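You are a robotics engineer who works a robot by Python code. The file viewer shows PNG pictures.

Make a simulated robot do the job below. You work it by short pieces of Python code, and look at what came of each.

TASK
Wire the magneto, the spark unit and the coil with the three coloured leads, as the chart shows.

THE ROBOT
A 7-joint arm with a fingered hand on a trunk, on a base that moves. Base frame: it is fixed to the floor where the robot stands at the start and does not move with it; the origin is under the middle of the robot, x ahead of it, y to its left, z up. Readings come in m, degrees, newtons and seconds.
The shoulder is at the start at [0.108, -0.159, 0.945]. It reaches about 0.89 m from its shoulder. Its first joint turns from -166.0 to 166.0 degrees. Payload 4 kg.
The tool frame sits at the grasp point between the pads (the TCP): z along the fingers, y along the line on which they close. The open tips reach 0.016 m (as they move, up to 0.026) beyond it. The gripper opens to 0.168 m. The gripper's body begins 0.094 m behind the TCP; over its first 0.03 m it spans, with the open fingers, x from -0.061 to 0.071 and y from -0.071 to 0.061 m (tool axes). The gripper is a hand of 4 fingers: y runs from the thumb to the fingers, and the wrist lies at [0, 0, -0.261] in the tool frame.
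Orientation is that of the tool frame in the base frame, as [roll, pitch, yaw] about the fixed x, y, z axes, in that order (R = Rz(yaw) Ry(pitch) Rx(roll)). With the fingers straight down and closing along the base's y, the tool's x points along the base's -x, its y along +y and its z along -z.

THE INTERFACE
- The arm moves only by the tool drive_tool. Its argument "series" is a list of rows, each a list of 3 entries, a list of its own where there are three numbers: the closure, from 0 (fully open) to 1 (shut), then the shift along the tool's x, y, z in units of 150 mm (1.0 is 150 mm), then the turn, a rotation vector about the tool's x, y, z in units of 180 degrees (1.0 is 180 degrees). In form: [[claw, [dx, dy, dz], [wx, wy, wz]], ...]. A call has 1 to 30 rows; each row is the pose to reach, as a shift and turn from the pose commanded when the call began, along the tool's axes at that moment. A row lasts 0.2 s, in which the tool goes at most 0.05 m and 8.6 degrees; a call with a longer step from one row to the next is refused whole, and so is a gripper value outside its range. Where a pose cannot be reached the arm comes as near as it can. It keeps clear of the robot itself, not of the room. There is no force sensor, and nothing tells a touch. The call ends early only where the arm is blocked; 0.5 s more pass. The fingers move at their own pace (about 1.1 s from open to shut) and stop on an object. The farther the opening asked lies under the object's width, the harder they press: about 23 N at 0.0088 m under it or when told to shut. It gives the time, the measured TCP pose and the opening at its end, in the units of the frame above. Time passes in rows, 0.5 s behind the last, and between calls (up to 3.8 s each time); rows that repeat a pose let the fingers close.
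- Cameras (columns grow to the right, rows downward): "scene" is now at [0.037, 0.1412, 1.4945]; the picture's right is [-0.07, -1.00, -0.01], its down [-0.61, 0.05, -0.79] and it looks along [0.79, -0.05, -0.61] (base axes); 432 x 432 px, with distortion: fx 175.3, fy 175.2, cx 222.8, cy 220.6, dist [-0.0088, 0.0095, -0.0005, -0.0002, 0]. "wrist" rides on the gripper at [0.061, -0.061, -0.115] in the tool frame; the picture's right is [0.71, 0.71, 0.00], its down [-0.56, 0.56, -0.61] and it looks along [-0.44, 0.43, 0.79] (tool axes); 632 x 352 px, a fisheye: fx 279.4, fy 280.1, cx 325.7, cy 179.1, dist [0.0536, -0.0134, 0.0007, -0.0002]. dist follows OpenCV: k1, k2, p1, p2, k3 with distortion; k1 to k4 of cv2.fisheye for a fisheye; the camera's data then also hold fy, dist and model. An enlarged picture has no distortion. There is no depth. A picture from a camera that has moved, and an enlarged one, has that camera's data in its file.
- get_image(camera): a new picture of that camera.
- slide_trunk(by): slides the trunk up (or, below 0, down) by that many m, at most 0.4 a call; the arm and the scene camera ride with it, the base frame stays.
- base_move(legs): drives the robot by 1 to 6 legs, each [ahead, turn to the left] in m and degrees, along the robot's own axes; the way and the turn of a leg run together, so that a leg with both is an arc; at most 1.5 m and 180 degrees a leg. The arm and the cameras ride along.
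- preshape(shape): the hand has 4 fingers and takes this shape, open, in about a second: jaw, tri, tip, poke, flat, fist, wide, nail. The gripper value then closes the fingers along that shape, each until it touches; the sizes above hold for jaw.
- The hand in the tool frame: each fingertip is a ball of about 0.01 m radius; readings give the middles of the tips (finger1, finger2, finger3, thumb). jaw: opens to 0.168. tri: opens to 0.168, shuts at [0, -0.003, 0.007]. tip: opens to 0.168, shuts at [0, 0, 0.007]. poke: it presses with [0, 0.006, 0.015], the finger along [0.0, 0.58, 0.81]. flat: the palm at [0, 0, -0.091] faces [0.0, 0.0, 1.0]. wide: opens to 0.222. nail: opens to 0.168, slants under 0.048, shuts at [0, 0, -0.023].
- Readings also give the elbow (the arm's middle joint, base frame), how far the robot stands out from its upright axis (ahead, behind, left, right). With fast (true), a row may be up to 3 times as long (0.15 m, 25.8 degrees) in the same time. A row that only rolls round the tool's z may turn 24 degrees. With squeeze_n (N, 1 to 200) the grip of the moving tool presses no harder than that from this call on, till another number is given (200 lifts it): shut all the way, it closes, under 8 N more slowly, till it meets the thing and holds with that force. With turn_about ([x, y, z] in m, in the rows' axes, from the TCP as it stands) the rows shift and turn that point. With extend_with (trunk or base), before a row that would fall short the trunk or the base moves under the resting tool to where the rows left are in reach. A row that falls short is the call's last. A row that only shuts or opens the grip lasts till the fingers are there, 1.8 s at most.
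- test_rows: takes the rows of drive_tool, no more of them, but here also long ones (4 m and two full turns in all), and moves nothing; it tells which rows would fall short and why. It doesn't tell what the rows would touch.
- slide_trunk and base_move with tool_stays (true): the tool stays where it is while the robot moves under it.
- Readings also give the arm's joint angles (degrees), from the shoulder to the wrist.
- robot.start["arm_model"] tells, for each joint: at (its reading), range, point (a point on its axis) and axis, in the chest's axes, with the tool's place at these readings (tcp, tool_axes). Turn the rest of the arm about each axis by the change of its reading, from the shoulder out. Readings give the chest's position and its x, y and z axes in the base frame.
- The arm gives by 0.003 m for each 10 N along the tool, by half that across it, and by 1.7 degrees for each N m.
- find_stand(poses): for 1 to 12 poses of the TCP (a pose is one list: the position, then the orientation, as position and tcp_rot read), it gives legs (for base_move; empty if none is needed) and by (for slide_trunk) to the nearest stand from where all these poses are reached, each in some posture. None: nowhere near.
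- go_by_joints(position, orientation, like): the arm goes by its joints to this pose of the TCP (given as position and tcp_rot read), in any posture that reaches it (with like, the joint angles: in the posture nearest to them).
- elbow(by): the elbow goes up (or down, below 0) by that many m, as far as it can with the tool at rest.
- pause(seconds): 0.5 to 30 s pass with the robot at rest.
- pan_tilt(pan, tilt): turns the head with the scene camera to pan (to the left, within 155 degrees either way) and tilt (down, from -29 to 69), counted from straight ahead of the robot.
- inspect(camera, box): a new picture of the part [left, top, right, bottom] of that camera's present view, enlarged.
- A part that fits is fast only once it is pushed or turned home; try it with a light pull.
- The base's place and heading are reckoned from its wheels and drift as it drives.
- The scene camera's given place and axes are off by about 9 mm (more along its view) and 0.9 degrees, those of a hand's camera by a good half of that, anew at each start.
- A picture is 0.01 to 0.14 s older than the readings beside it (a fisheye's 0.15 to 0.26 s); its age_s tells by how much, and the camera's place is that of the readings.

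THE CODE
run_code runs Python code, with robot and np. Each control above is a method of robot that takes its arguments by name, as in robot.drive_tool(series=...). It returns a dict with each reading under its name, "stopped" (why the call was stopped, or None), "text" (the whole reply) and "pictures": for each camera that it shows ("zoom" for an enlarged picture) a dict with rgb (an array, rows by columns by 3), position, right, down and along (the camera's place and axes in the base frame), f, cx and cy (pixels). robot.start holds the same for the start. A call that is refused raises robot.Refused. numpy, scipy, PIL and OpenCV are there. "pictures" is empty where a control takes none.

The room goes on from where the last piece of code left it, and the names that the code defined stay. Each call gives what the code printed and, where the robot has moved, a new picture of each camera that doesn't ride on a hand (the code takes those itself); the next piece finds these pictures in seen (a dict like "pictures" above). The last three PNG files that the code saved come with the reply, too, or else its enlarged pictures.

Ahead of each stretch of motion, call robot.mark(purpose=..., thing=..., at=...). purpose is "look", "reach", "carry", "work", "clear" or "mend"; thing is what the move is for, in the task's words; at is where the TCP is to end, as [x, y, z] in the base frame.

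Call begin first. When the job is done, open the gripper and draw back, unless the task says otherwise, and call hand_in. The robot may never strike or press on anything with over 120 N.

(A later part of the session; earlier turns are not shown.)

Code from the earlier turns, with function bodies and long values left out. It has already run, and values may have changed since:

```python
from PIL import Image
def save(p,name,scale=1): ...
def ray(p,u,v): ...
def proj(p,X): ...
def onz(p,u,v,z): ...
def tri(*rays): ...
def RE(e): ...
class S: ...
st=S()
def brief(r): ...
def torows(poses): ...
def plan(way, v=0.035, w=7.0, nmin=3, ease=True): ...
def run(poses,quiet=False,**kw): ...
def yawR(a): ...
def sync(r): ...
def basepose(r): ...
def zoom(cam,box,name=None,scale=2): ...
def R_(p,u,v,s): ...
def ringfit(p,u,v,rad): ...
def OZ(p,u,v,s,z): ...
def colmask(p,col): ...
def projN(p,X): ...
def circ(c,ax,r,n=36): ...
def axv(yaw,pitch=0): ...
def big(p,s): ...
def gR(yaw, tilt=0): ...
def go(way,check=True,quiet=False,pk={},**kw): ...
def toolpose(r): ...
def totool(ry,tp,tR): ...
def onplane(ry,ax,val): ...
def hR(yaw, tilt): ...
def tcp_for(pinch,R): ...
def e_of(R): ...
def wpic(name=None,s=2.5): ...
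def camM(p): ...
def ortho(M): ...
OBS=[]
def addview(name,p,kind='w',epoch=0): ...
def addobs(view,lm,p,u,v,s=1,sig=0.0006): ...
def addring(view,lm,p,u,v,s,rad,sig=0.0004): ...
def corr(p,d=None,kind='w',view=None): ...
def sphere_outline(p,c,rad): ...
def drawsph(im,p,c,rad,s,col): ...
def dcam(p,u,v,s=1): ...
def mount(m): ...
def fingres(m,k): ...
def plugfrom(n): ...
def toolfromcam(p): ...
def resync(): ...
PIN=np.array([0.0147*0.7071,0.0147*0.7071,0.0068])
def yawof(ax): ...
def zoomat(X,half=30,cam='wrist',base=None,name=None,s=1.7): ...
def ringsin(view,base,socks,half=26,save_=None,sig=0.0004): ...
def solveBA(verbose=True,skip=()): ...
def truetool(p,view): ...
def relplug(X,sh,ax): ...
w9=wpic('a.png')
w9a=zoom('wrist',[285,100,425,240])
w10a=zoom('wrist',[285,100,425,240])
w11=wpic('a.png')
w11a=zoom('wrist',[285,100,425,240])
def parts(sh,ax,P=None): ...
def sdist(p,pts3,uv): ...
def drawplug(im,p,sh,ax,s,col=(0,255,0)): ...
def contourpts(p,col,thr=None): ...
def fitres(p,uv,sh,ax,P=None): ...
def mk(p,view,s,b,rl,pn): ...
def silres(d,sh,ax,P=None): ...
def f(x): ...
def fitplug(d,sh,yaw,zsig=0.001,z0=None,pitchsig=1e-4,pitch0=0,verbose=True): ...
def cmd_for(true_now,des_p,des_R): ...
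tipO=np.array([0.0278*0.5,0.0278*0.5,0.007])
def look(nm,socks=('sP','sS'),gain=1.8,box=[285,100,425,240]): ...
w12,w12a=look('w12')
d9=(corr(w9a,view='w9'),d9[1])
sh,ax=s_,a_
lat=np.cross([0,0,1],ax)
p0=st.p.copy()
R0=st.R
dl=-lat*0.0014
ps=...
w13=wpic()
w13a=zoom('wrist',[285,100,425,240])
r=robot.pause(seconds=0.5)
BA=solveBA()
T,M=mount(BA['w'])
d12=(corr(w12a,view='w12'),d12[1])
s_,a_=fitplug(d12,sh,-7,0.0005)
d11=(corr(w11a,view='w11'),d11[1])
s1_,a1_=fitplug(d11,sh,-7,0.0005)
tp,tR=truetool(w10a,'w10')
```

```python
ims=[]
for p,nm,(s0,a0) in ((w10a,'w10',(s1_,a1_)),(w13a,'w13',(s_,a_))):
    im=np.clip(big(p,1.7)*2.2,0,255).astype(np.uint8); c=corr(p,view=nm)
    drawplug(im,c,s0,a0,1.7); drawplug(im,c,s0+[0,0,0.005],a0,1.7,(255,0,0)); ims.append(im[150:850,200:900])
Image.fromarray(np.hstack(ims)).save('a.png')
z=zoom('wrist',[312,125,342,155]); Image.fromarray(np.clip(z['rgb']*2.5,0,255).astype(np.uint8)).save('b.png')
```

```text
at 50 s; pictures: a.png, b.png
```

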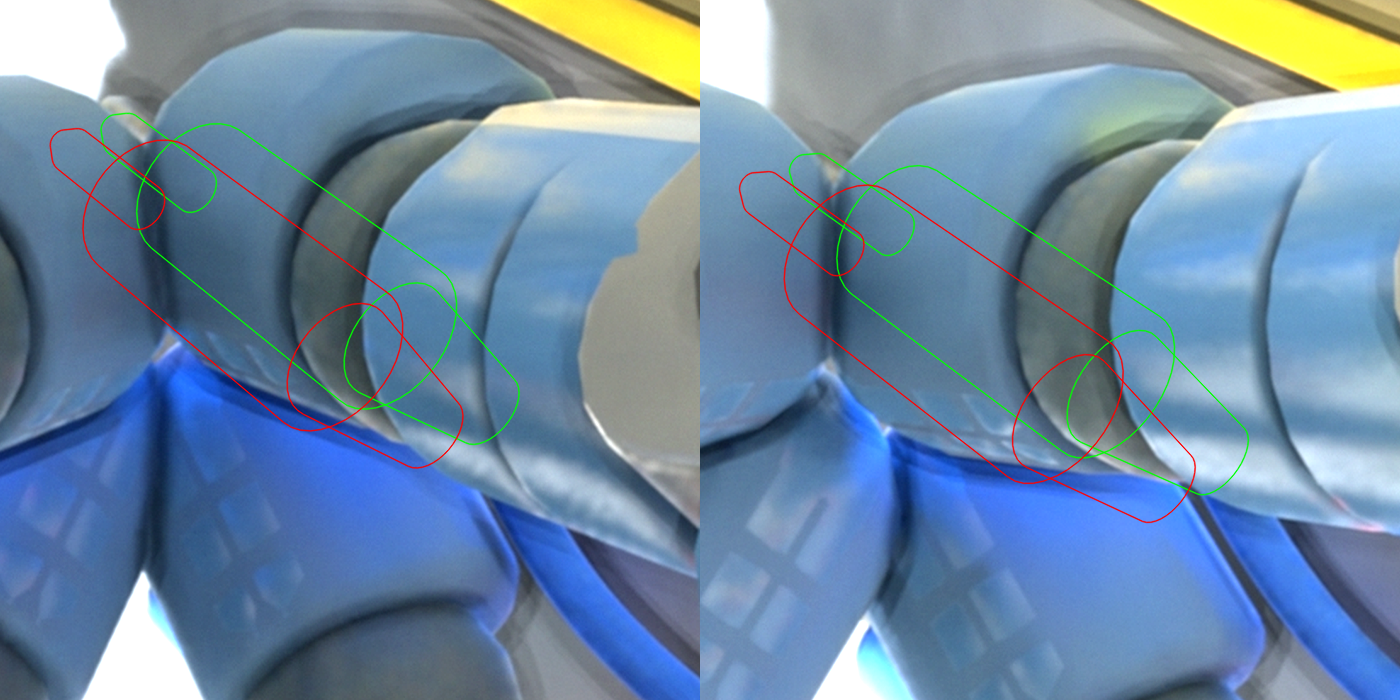

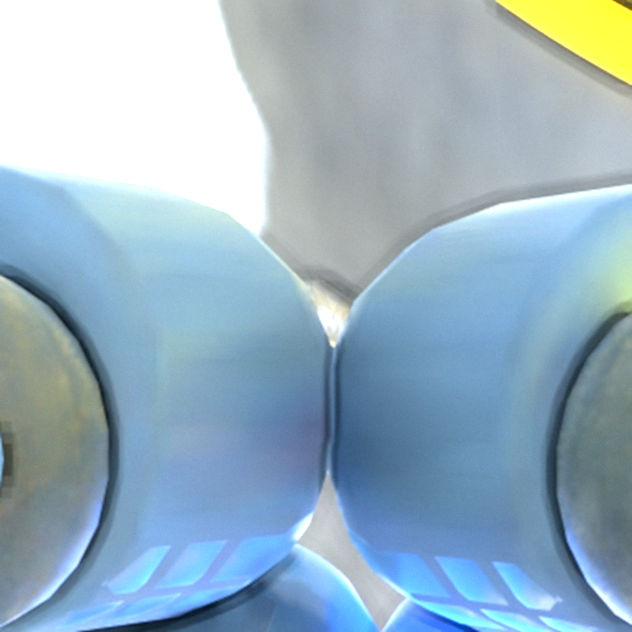

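```python
robot.mark(purpose='mend',thing='blue lead plug',at=[0.925,0.155,0.83])
p0=st.p.copy(); R0=st.R
r=run([(p0+[0,0,0.0020],R0,0.81),(p0+[0,0,0.0020],R0,0.81),(p0+[0,0,0.0020],R0,0.81)],squeeze_n=3)
```

```text
t 51.4 pos [0.9247, 0.1544, 0.8292] rot [-135.7, 35.2, -126.9] w 0.0325 stopped None
  q [67.4, -99.8, 28.9, 132.5, 25.0, -29.9, -105.1] elbow [0.5915, 0.1669, 1.2369] base [0.3505, 0.2887, -11.9] trunk [-0.508, 0.082]
  tips [[0.0246, 0.0003, 0.0063], [-0.0002, 0.0251, 0.0056], [-0.0253, 0.0003, 0.0072], [-0.0006, -0.0252, 0.0068]]
  err mm [-0.3305 -0.5403 -0.2611] deg [ 0.1727 -0.2439 -0.2305]
at 51 s; pictures: scene
```

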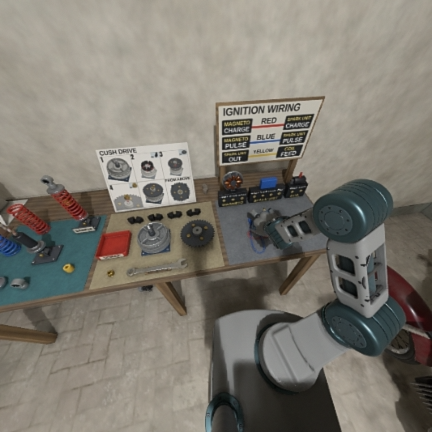

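```python
w14,w14a=look('w14',('sP','sS','mC')); print(toolfromcam(w14)[0],st.p)
BA=solveBA(False); tp,tR=truetool(w14a,'w14'); print('true',tp,'w13',truetool(w13a,'w13')[0],'w12',truetool(w12a,'w12')[0])
print('pinch',relplug(tp+tR.apply(PIN),s_,a_))
for t in st.last['fingertips']: print(relplug(tp+tR.apply(t),s_,a_))
```

```text
sP offset mm [ 0.1975 -0.8723]
sS offset mm [ 0.1069 -0.9959]
mC offset mm [ 0.5699 -0.5124]
[0.9249 0.1542 0.8301] [0.925  0.1549 0.8295]
true [0.9255 0.155  0.8303] w13 [0.9251 0.1554 0.8288] w12 [0.926  0.1564 0.8326]
pinch [20.8461  0.0403  4.7981]
[ 22.9717 -17.1348   2.6905]
[23.5079 17.9369  3.1969]
[ 1.5095 18.0544 30.8314]
[  1.5325 -17.4441  31.4273]
at 51 s; pictures: a.png, b.png
```

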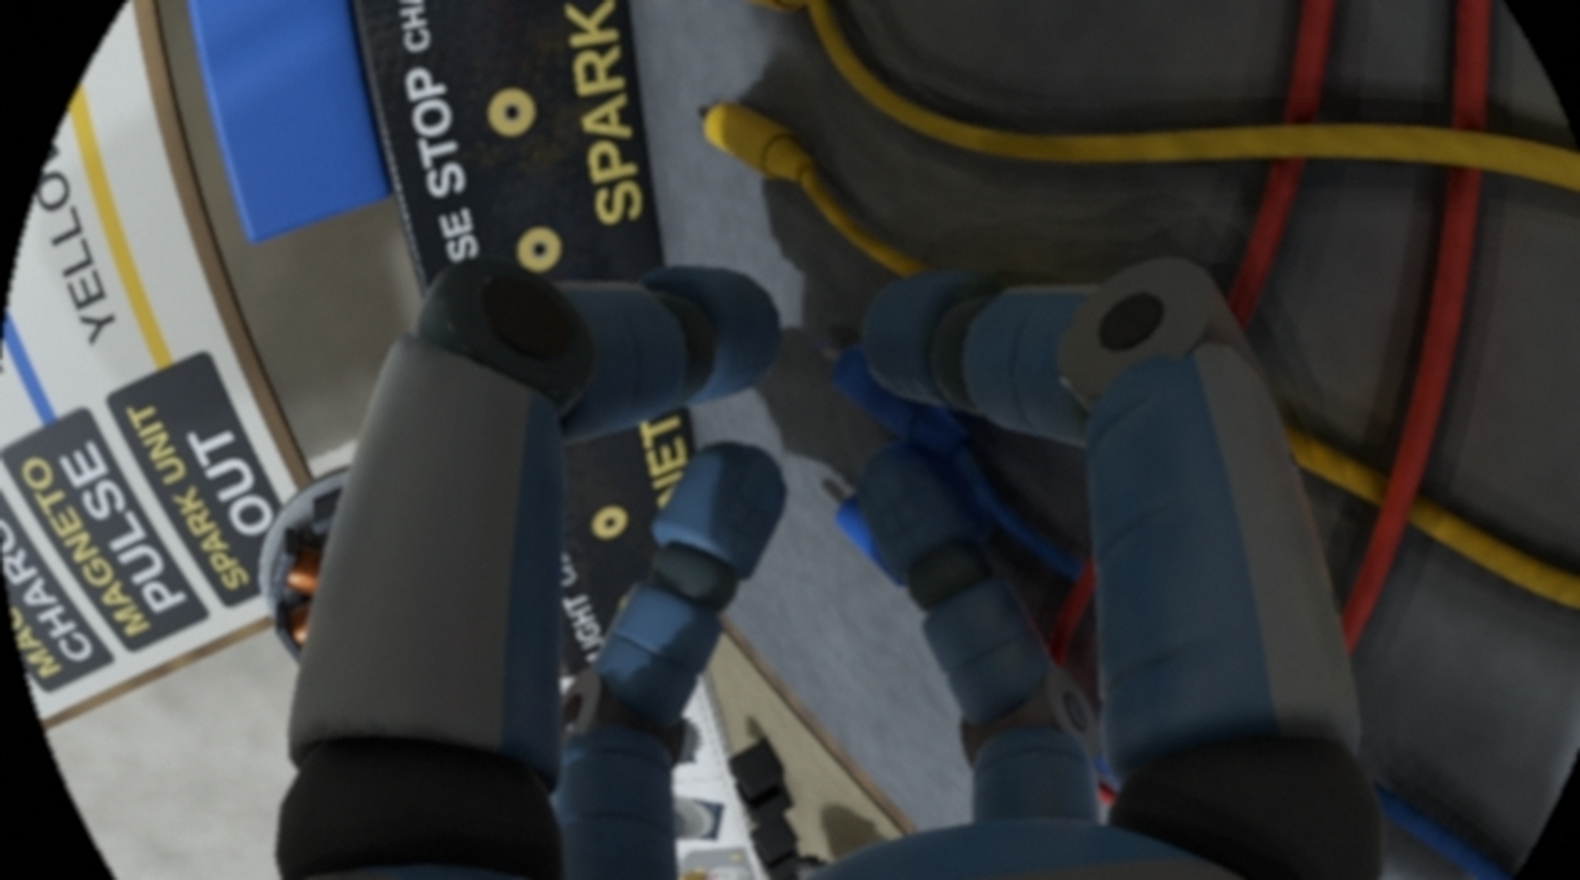

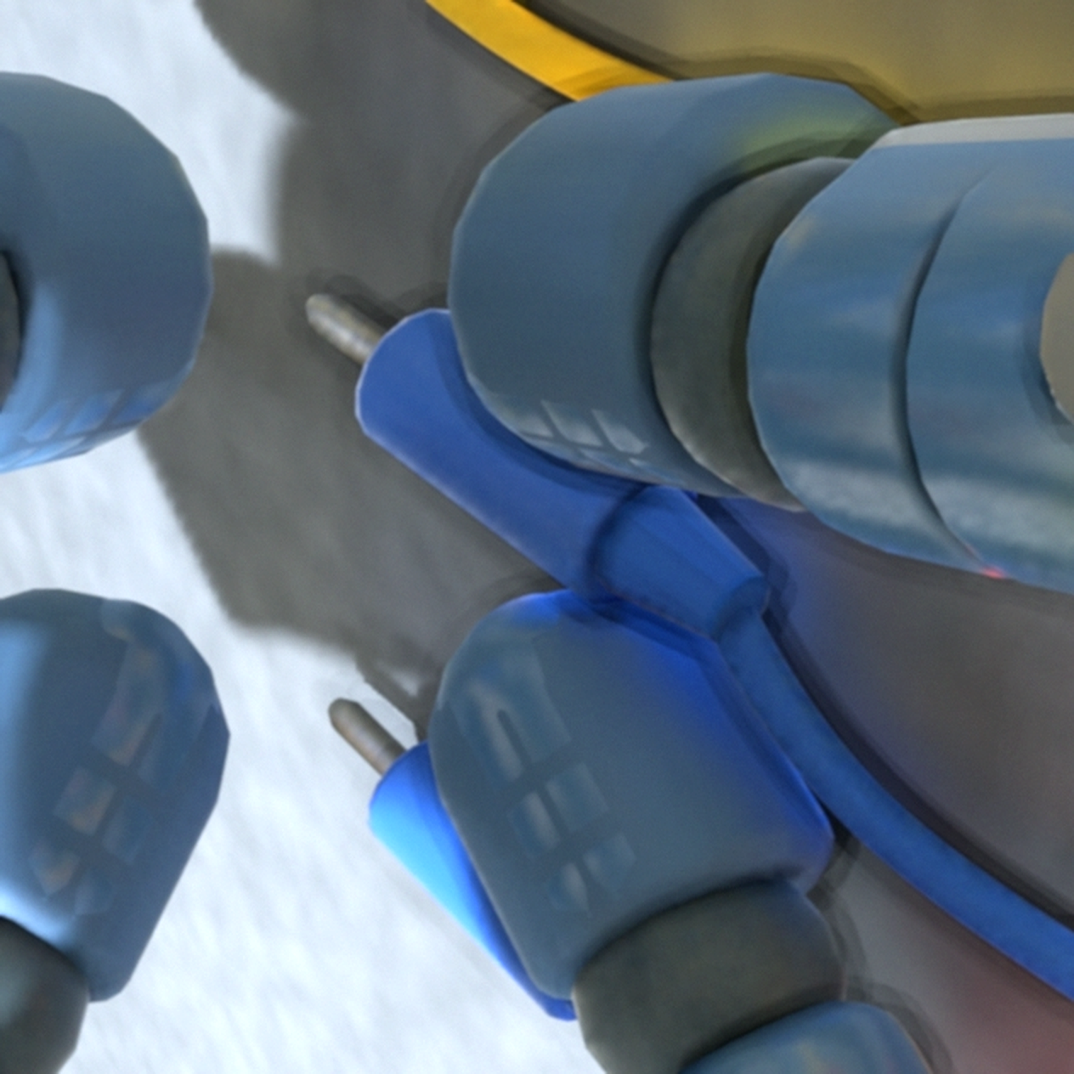

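```python
def snap(gain=1.8,box=[295,110,405,220]):
    z=zoom('wrist',box); return z,np.clip(z['rgb']*gain,0,255).astype(np.uint8)
p0=st.p.copy(); ims=[]
for c,dz in ((0.84,-0.0012),(0.865,-0.0024),(0.888,-0.003)):
    r=run([(p0+[0,0,dz],R0,c),(p0+[0,0,dz],R0,c)],squeeze_n=3); z,im=snap(); ims.append(im)
    if min(r['fingertips'][0][0],r['fingertips'][1][1])<0.017: break
Image.fromarray(np.hstack(ims)).save('a.png')
```

```text
t 52.3 pos [0.9246, 0.1547, 0.8285] rot [-135.8, 35.2, -126.9] w 0.0297 stopped None
  q [67.4, -99.7, 29.2, 132.5, 25.1, -30.1, -105.0] elbow [0.5906, 0.1621, 1.2354] base [0.3505, 0.2887, -11.9] trunk [-0.508, 0.082]
  tips [[0.0194, 0.0, 0.0052], [0.0002, 0.0206, 0.0053], [-0.0198, -0.0005, 0.005], [-0.0003, -0.0223, 0.006]]
  err mm [-0.4305 -0.2403  0.2389] deg [ 0.2218 -0.1783 -0.173 ]
t 53.1 pos [0.9245, 0.1545, 0.8275] rot [-135.8, 35.2, -126.9] w 0.0289 stopped None
  q [67.4, -99.8, 29.5, 132.5, 25.1, -30.3, -104.9] elbow [0.5926, 0.1669, 1.2343] base [0.3505, 0.2887, -11.9] trunk [-0.508, 0.082]
  tips [[0.0194, 0.0004, 0.0045], [0.0002, 0.0196, 0.0042], [-0.0191, 0.0005, 0.0043], [-0.0009, -0.0213, 0.0059]]
  err mm [-0.5305 -0.4403  0.4389] deg [ 0.2218 -0.1783 -0.173 ]
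t 58.7 pos [0.9242, 0.155, 0.8261] rot [-135.8, 35.2, -126.9] w 0.0251 stopped None
  q [67.3, -99.6, 29.6, 132.4, 25.1, -30.4, -104.9] elbow [0.591, 0.1665, 1.2352] base [0.3505, 0.2887, -11.9] trunk [-0.508, 0.082]
  tips [[0.0178, -0.0004, 0.0049], [-0.0002, 0.0194, 0.0047], [-0.017, 0.0001, 0.0049], [-0.0002, -0.019, 0.0052]]
  err mm [-0.8305  0.0597 -0.3611] deg [ 0.2218 -0.1783 -0.173 ]
at 59 s; pictures: scene, a.png
```

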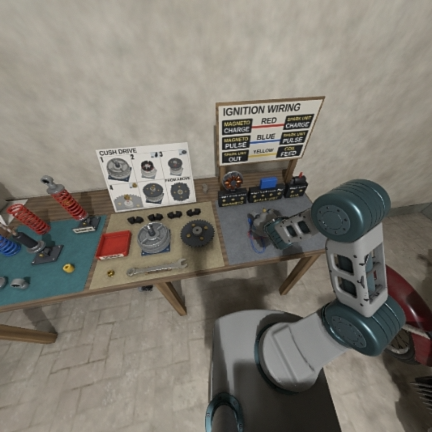

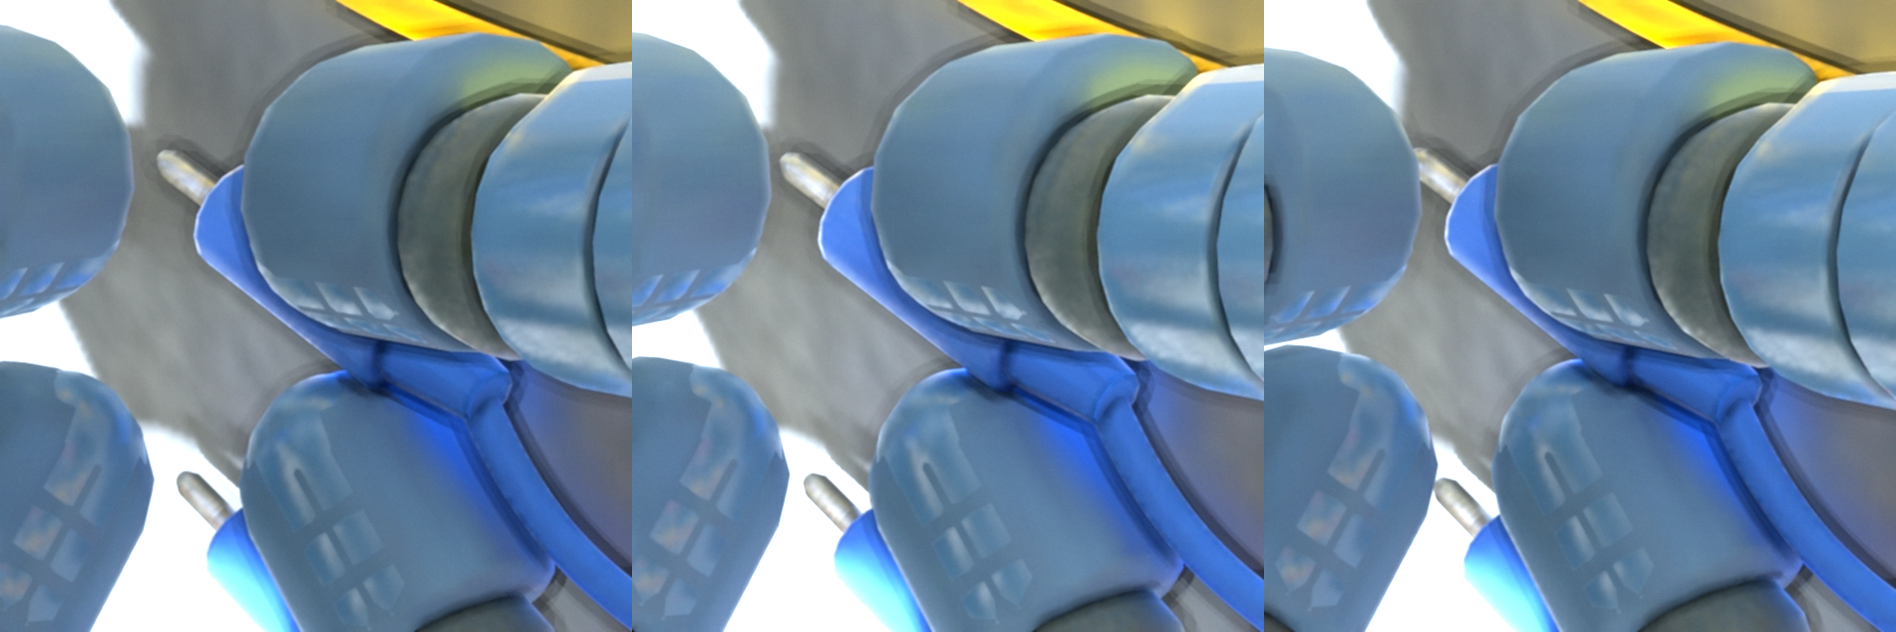

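```python
robot.mark(purpose='carry',thing='blue lead plug',at=[1.03,0.135,0.868])
z0,im0=snap(); p0=st.p.copy()
r=run([(p0+[0,0,dz],R0,0.888) for dz in (0.003,0.009,0.017,0.025,0.030)],squeeze_n=3); z1,im1=snap()
Image.fromarray(np.hstack([im0,im1])).save('a.png')
```

```text
t 60.5 pos [0.9251, 0.1554, 0.8573] rot [-135.9, 35.1, -127.1] w 0.0251 stopped None
  q [66.8, -98.9, 22.7, 133.5, 23.7, -25.2, -107.8] elbow [0.5675, 0.1564, 1.2538] base [0.3505, 0.2887, -11.9] trunk [-0.508, 0.082]
  tips [[0.0178, -0.0004, 0.0049], [-0.0002, 0.0194, 0.0047], [-0.017, 0.0001, 0.0049], [-0.0002, -0.019, 0.0052]]
  err mm [0.0695 0.4597 0.8389] deg [ 0.1907 -0.0532 -0.3157]
at 61 s; pictures: scene, a.png
```

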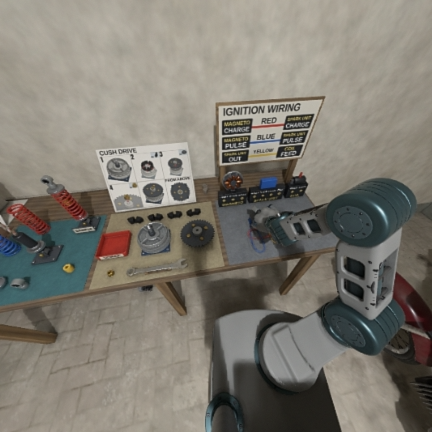

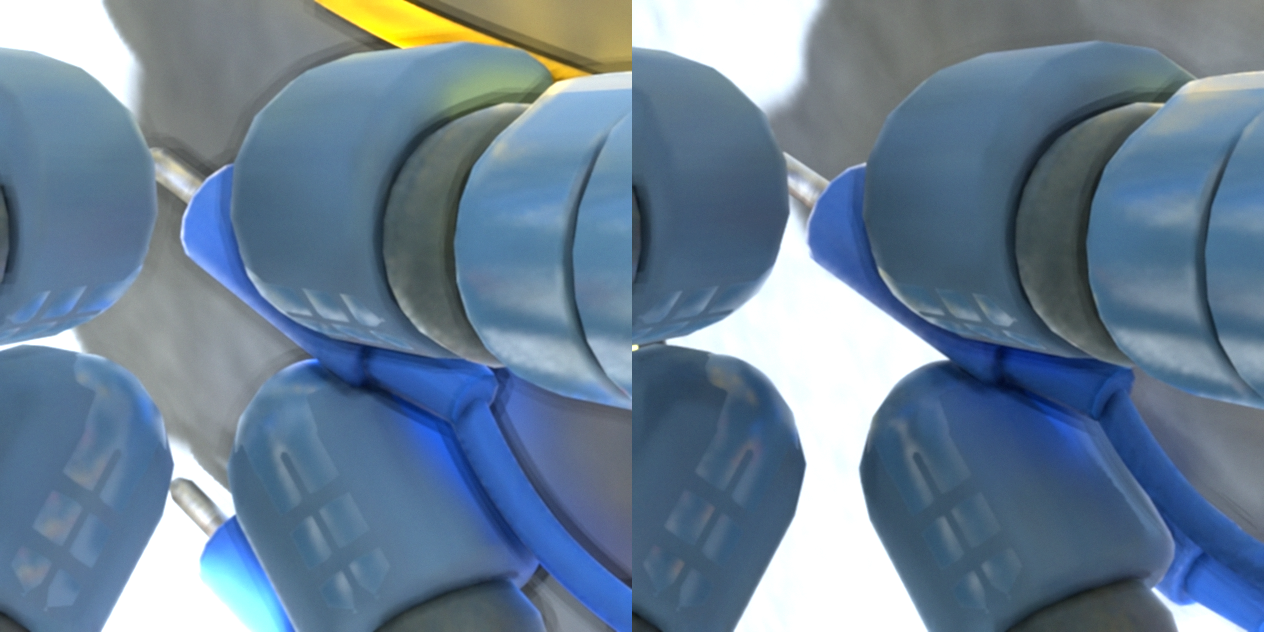

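```python
z2,im2=snap(); print('diff',np.abs(im2.astype(int)-im1).mean())
w15=wpic('a.png'); w15a=zoom('wrist',[315,125,390,200]); Image.fromarray(np.clip(big(w15a,1.7)*2.0,0,255).astype(np.uint8)).save('b.png')
addview('w15',w15a); ringsin('w15',w15,['sP','sS'])
Image.fromarray(np.hstack([im1,im2])).save('c.png')
```

```text
diff 12.4605557002083
sP offset mm [-0.5199 -0.5437]
sS offset mm [-0.5503 -0.5913]
at 61 s; pictures: a.png, b.png, c.png
```

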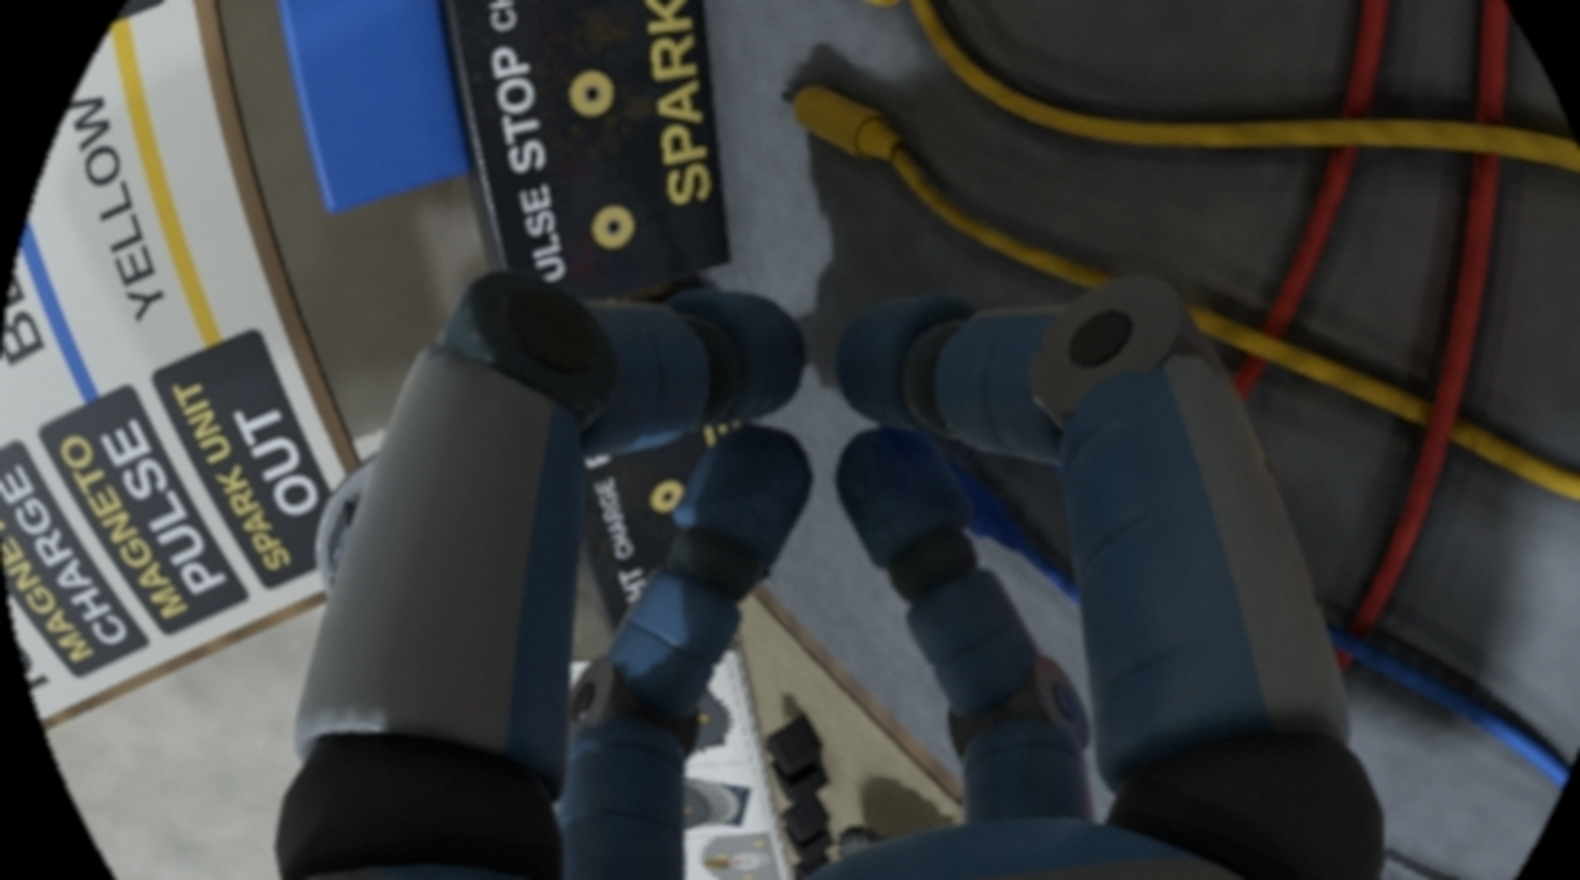

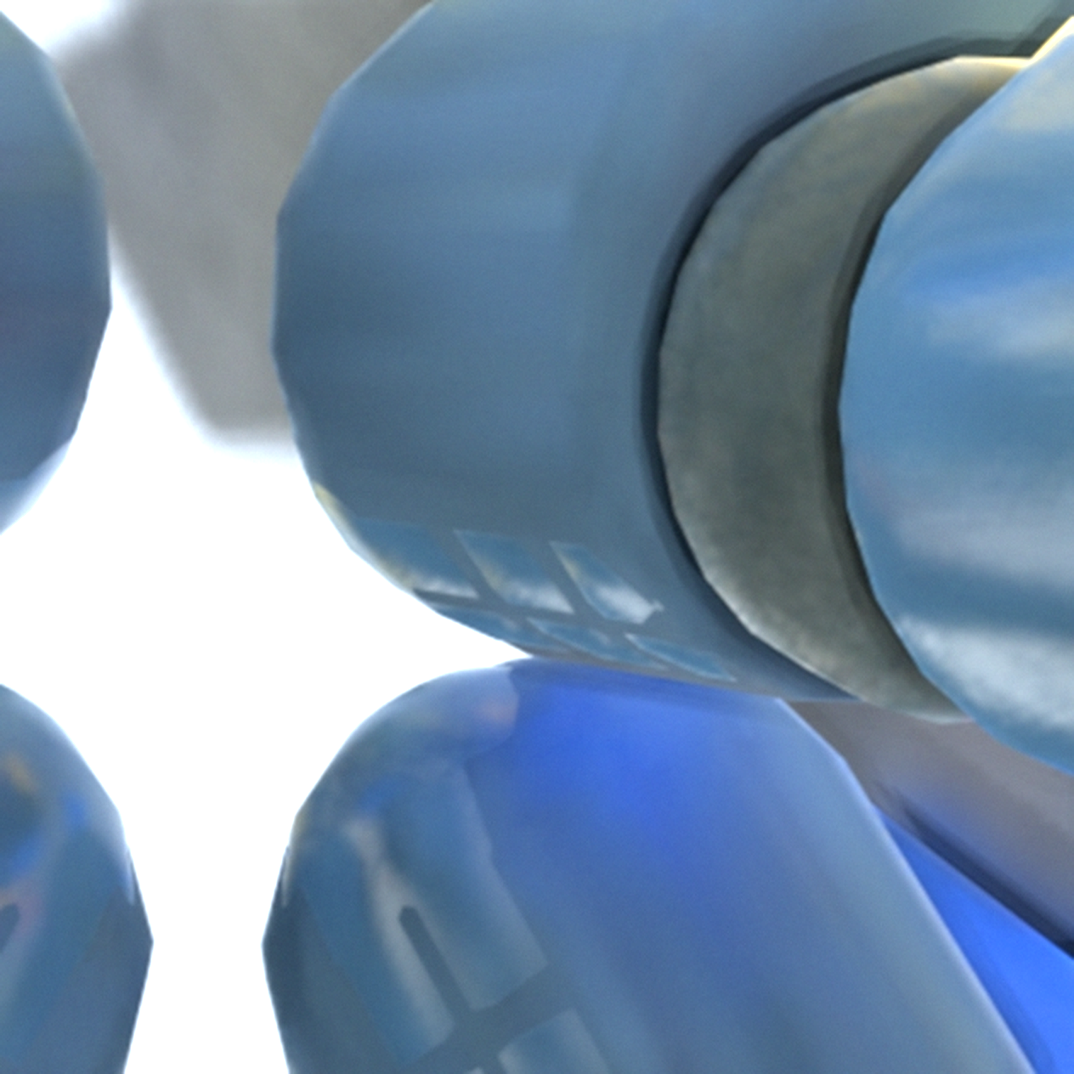

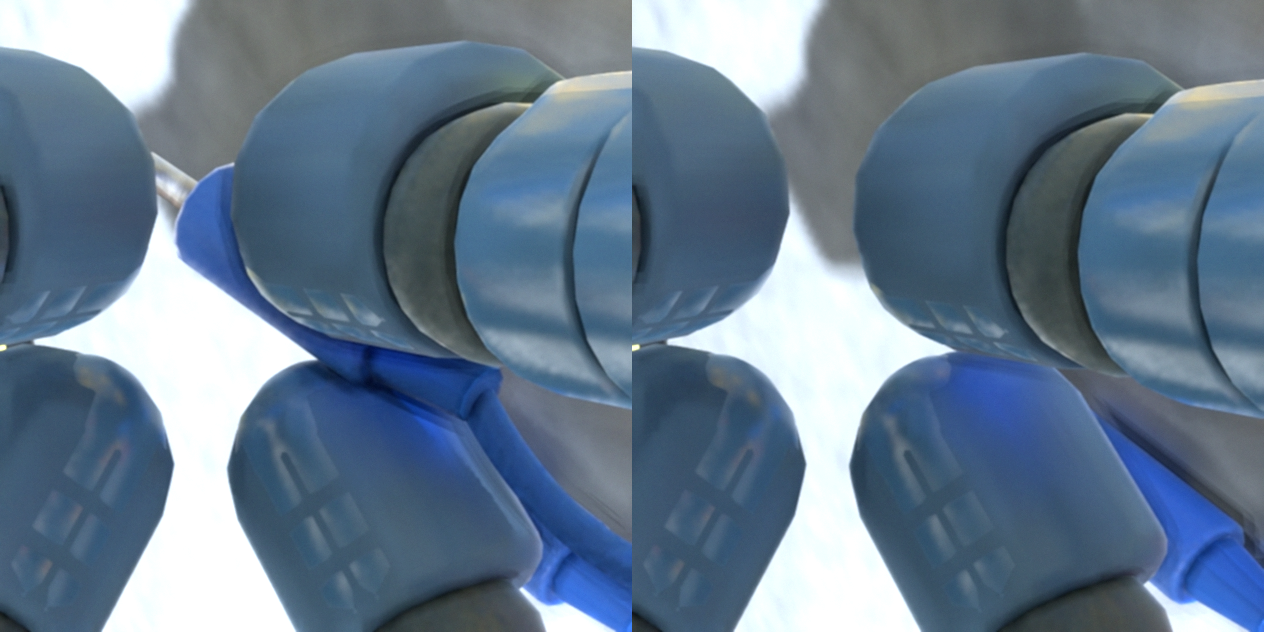

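```python
r=robot.pause(seconds=0.5); brief(r)
s16=robot.get_image(camera='scene')['pictures']['scene']
zD=zoomat(sh,36,'scene',name='a.png',s=2.5)
a=np.clip(z0['rgb']*2.2,0,255).astype(np.uint8); b=np.clip(z1['rgb']*2.2,0,255).astype(np.uint8)
Image.fromarray(np.hstack([a[120:450,130:530],b[120:450,130:530]])).resize((1600,660),Image.LANCZOS).save('b.png')
z=zoom('wrist',[320,110,440,230]); im=np.clip(big(z,1.7)*2.0,0,255).astype(np.uint8); drawplug(im,corr(z),s_,a_,1.7); Image.fromarray(im).save('c.png')
```

```text
t 61.5 pos [0.9254, 0.1557, 0.8572] rot [-135.8, 35.1, -126.9] w 0.0207 stopped None
  q [66.8, -99.0, 22.7, 133.5, 23.7, -25.2, -107.8] elbow [0.5675, 0.1564, 1.2538] base [0.3505, 0.2887, -11.9] trunk [-0.508, 0.082]
  tips [[0.0171, -0.0004, 0.005], [0.0, 0.0167, 0.0059], [-0.0168, -0.0003, 0.0061], [0.0007, -0.019, 0.0063]]
  err mm [0.3695 0.7597 0.7389] deg [ 0.1417 -0.1184 -0.173 ]
at 62 s; pictures: scene, a.png, b.png, c.png
```

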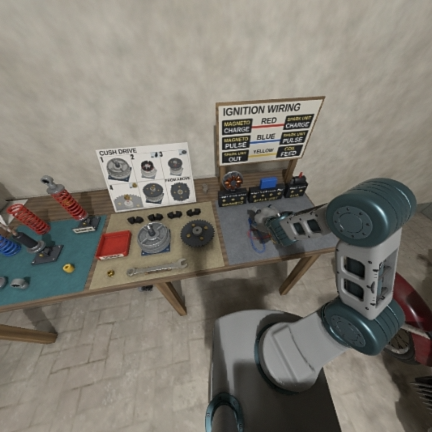

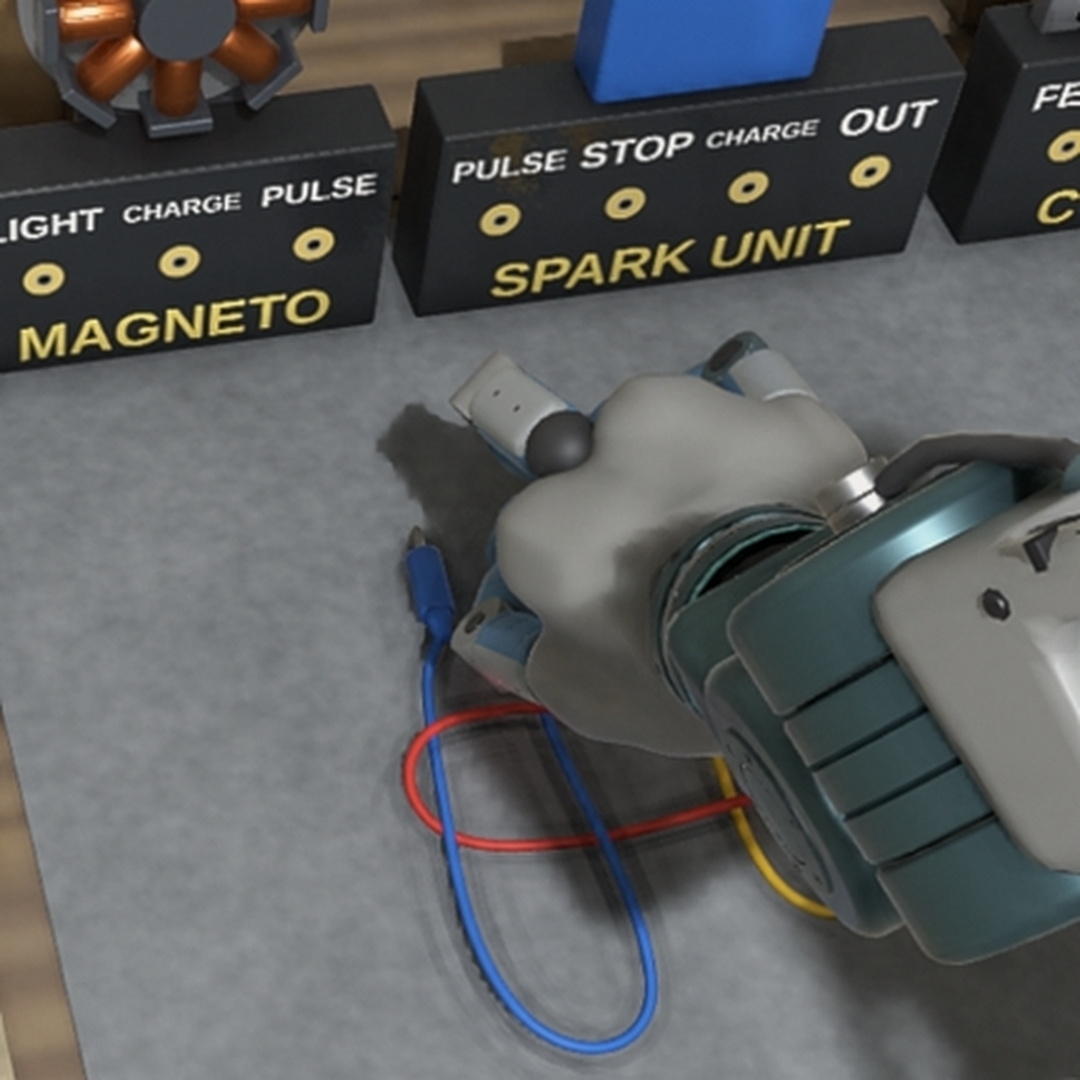

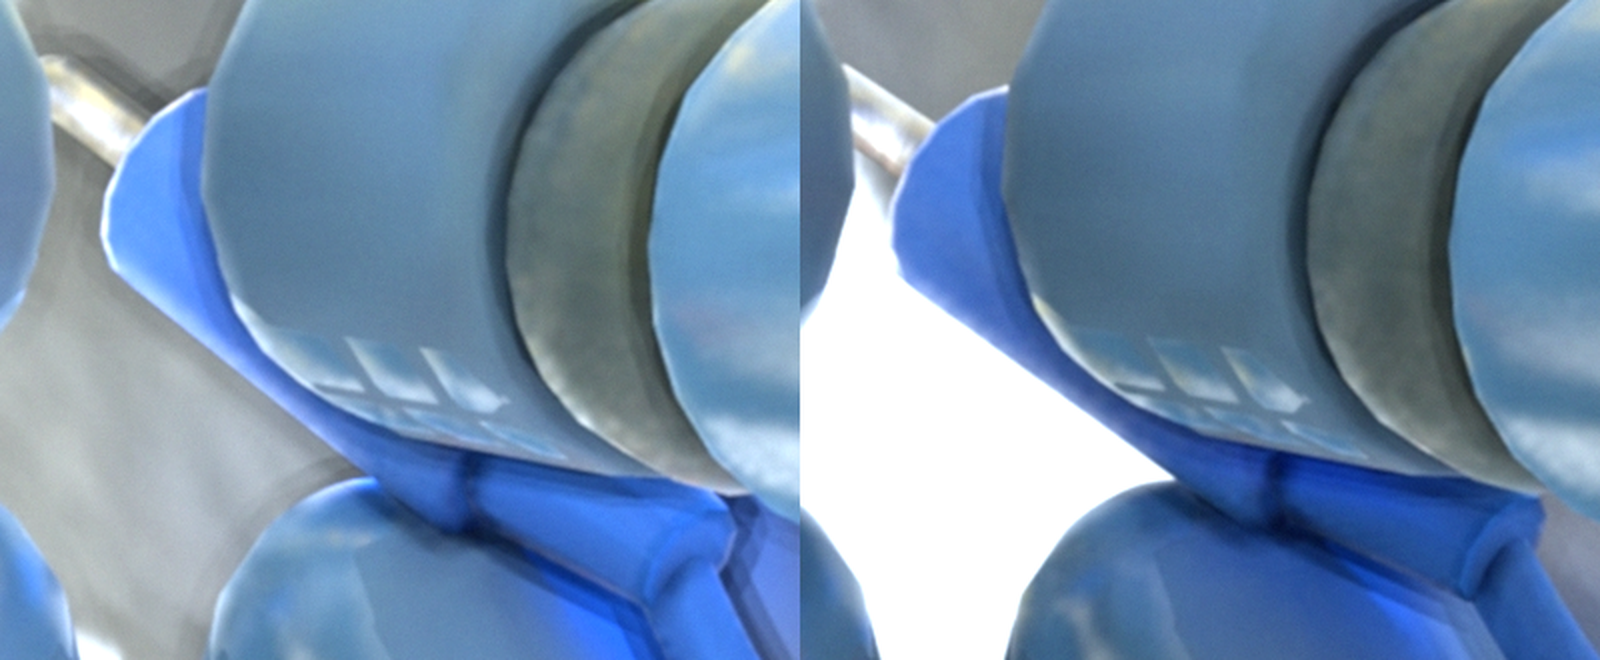

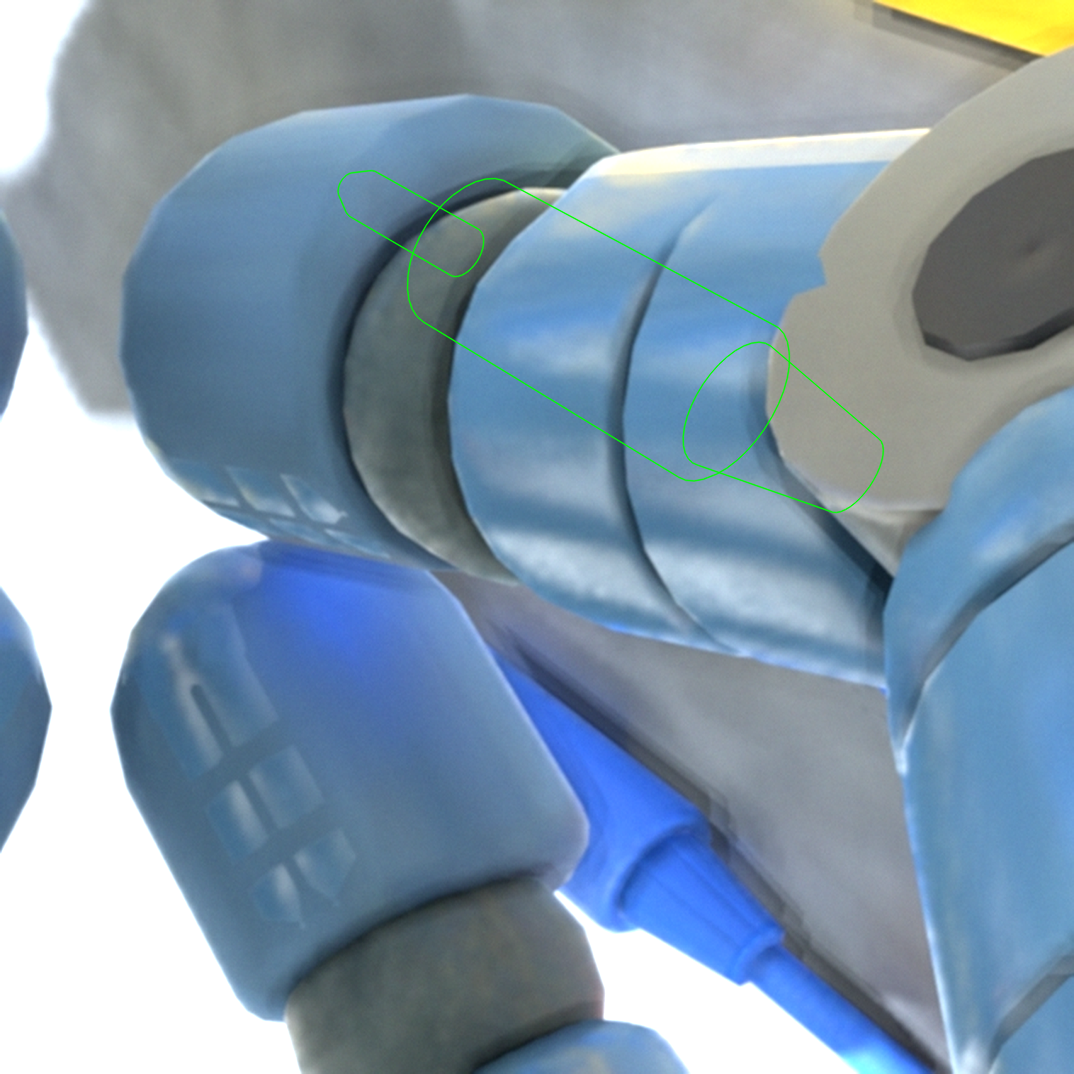

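```python
robot.mark(purpose='mend',thing='blue lead plug',at=[0.905,0.158,0.93])
r=go([([0.905,0.158,0.93],yawR(-6.5),0.3)],pk=dict(w=7.5),squeeze_n=5)
if r:
    r=robot.preshape(shape='nail'); st.c=0; print(r['text'])
```

```text
t 64.5 pos [0.9053, 0.1567, 0.931] rot [-179.8, 0.1, 173.1] w 0.1191 stopped None
  q [46.4, -62.0, 21.1, 88.9, 0.6, 69.9, -79.9] elbow [0.6245, 0.138, 1.2544] base [0.3505, 0.2887, -11.9] trunk [-0.508, 0.082]
  tips [[0.0684, 0.0001, 0.0072], [0.0001, 0.0685, 0.007], [-0.0685, -0.0008, 0.008], [-0.0003, -0.0683, 0.0076]]
  err mm [ 0.3 -1.3  1. ] deg [-0.2103 -0.076  -0.4002]
clock: 65.4
position: [0.9054, 0.1567, 0.9309]
tcp_rot: [-179.8, 0.1, 173.1]
width: 0.1676
shape: nail
fingertips: [[0.1208, 0.0009, -0.0113], [-0.0002, 0.0929, 0.0076], [-0.1225, -0.0002, -0.011], [0.0009, -0.094, 0.0064]]
joint angles: [46.5, -62.1, 21.1, 89.0, 0.6, 69.9, -80.0]
elbow: [0.6245, 0.138, 1.2544]
trunk travel left (down, up): [-0.508, 0.082]
robot x, y, heading: [0.3505, 0.2887, -11.9]
stands out: [0.705, 0.261, 0.267, 0.267]
chest position: [0.352, 0.2845, 1.0234]
chest axes: [[0.9787, -0.2054, 0.0], [0.2054, 0.9787, 0.0], [0.0, 0.0, 1.0]]
head pan, tilt: [0.1, 50.1]
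at 65 s; pictures: scene
```

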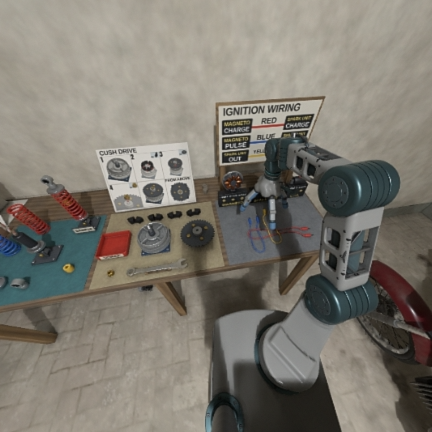

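```python
w17=wpic('a.png'); print(toolfromcam(w17)[0],st.p)
w17a=zoomat(s_-a_*0.012,40,name='b.png')
zD=zoomat([0.93,0.16,0.88],60,'scene',name='c.png',s=2.5)
```

```text
[0.9057 0.1552 0.9297] [0.905 0.158 0.93 ]
at 65 s; pictures: a.png, b.png, c.png
```

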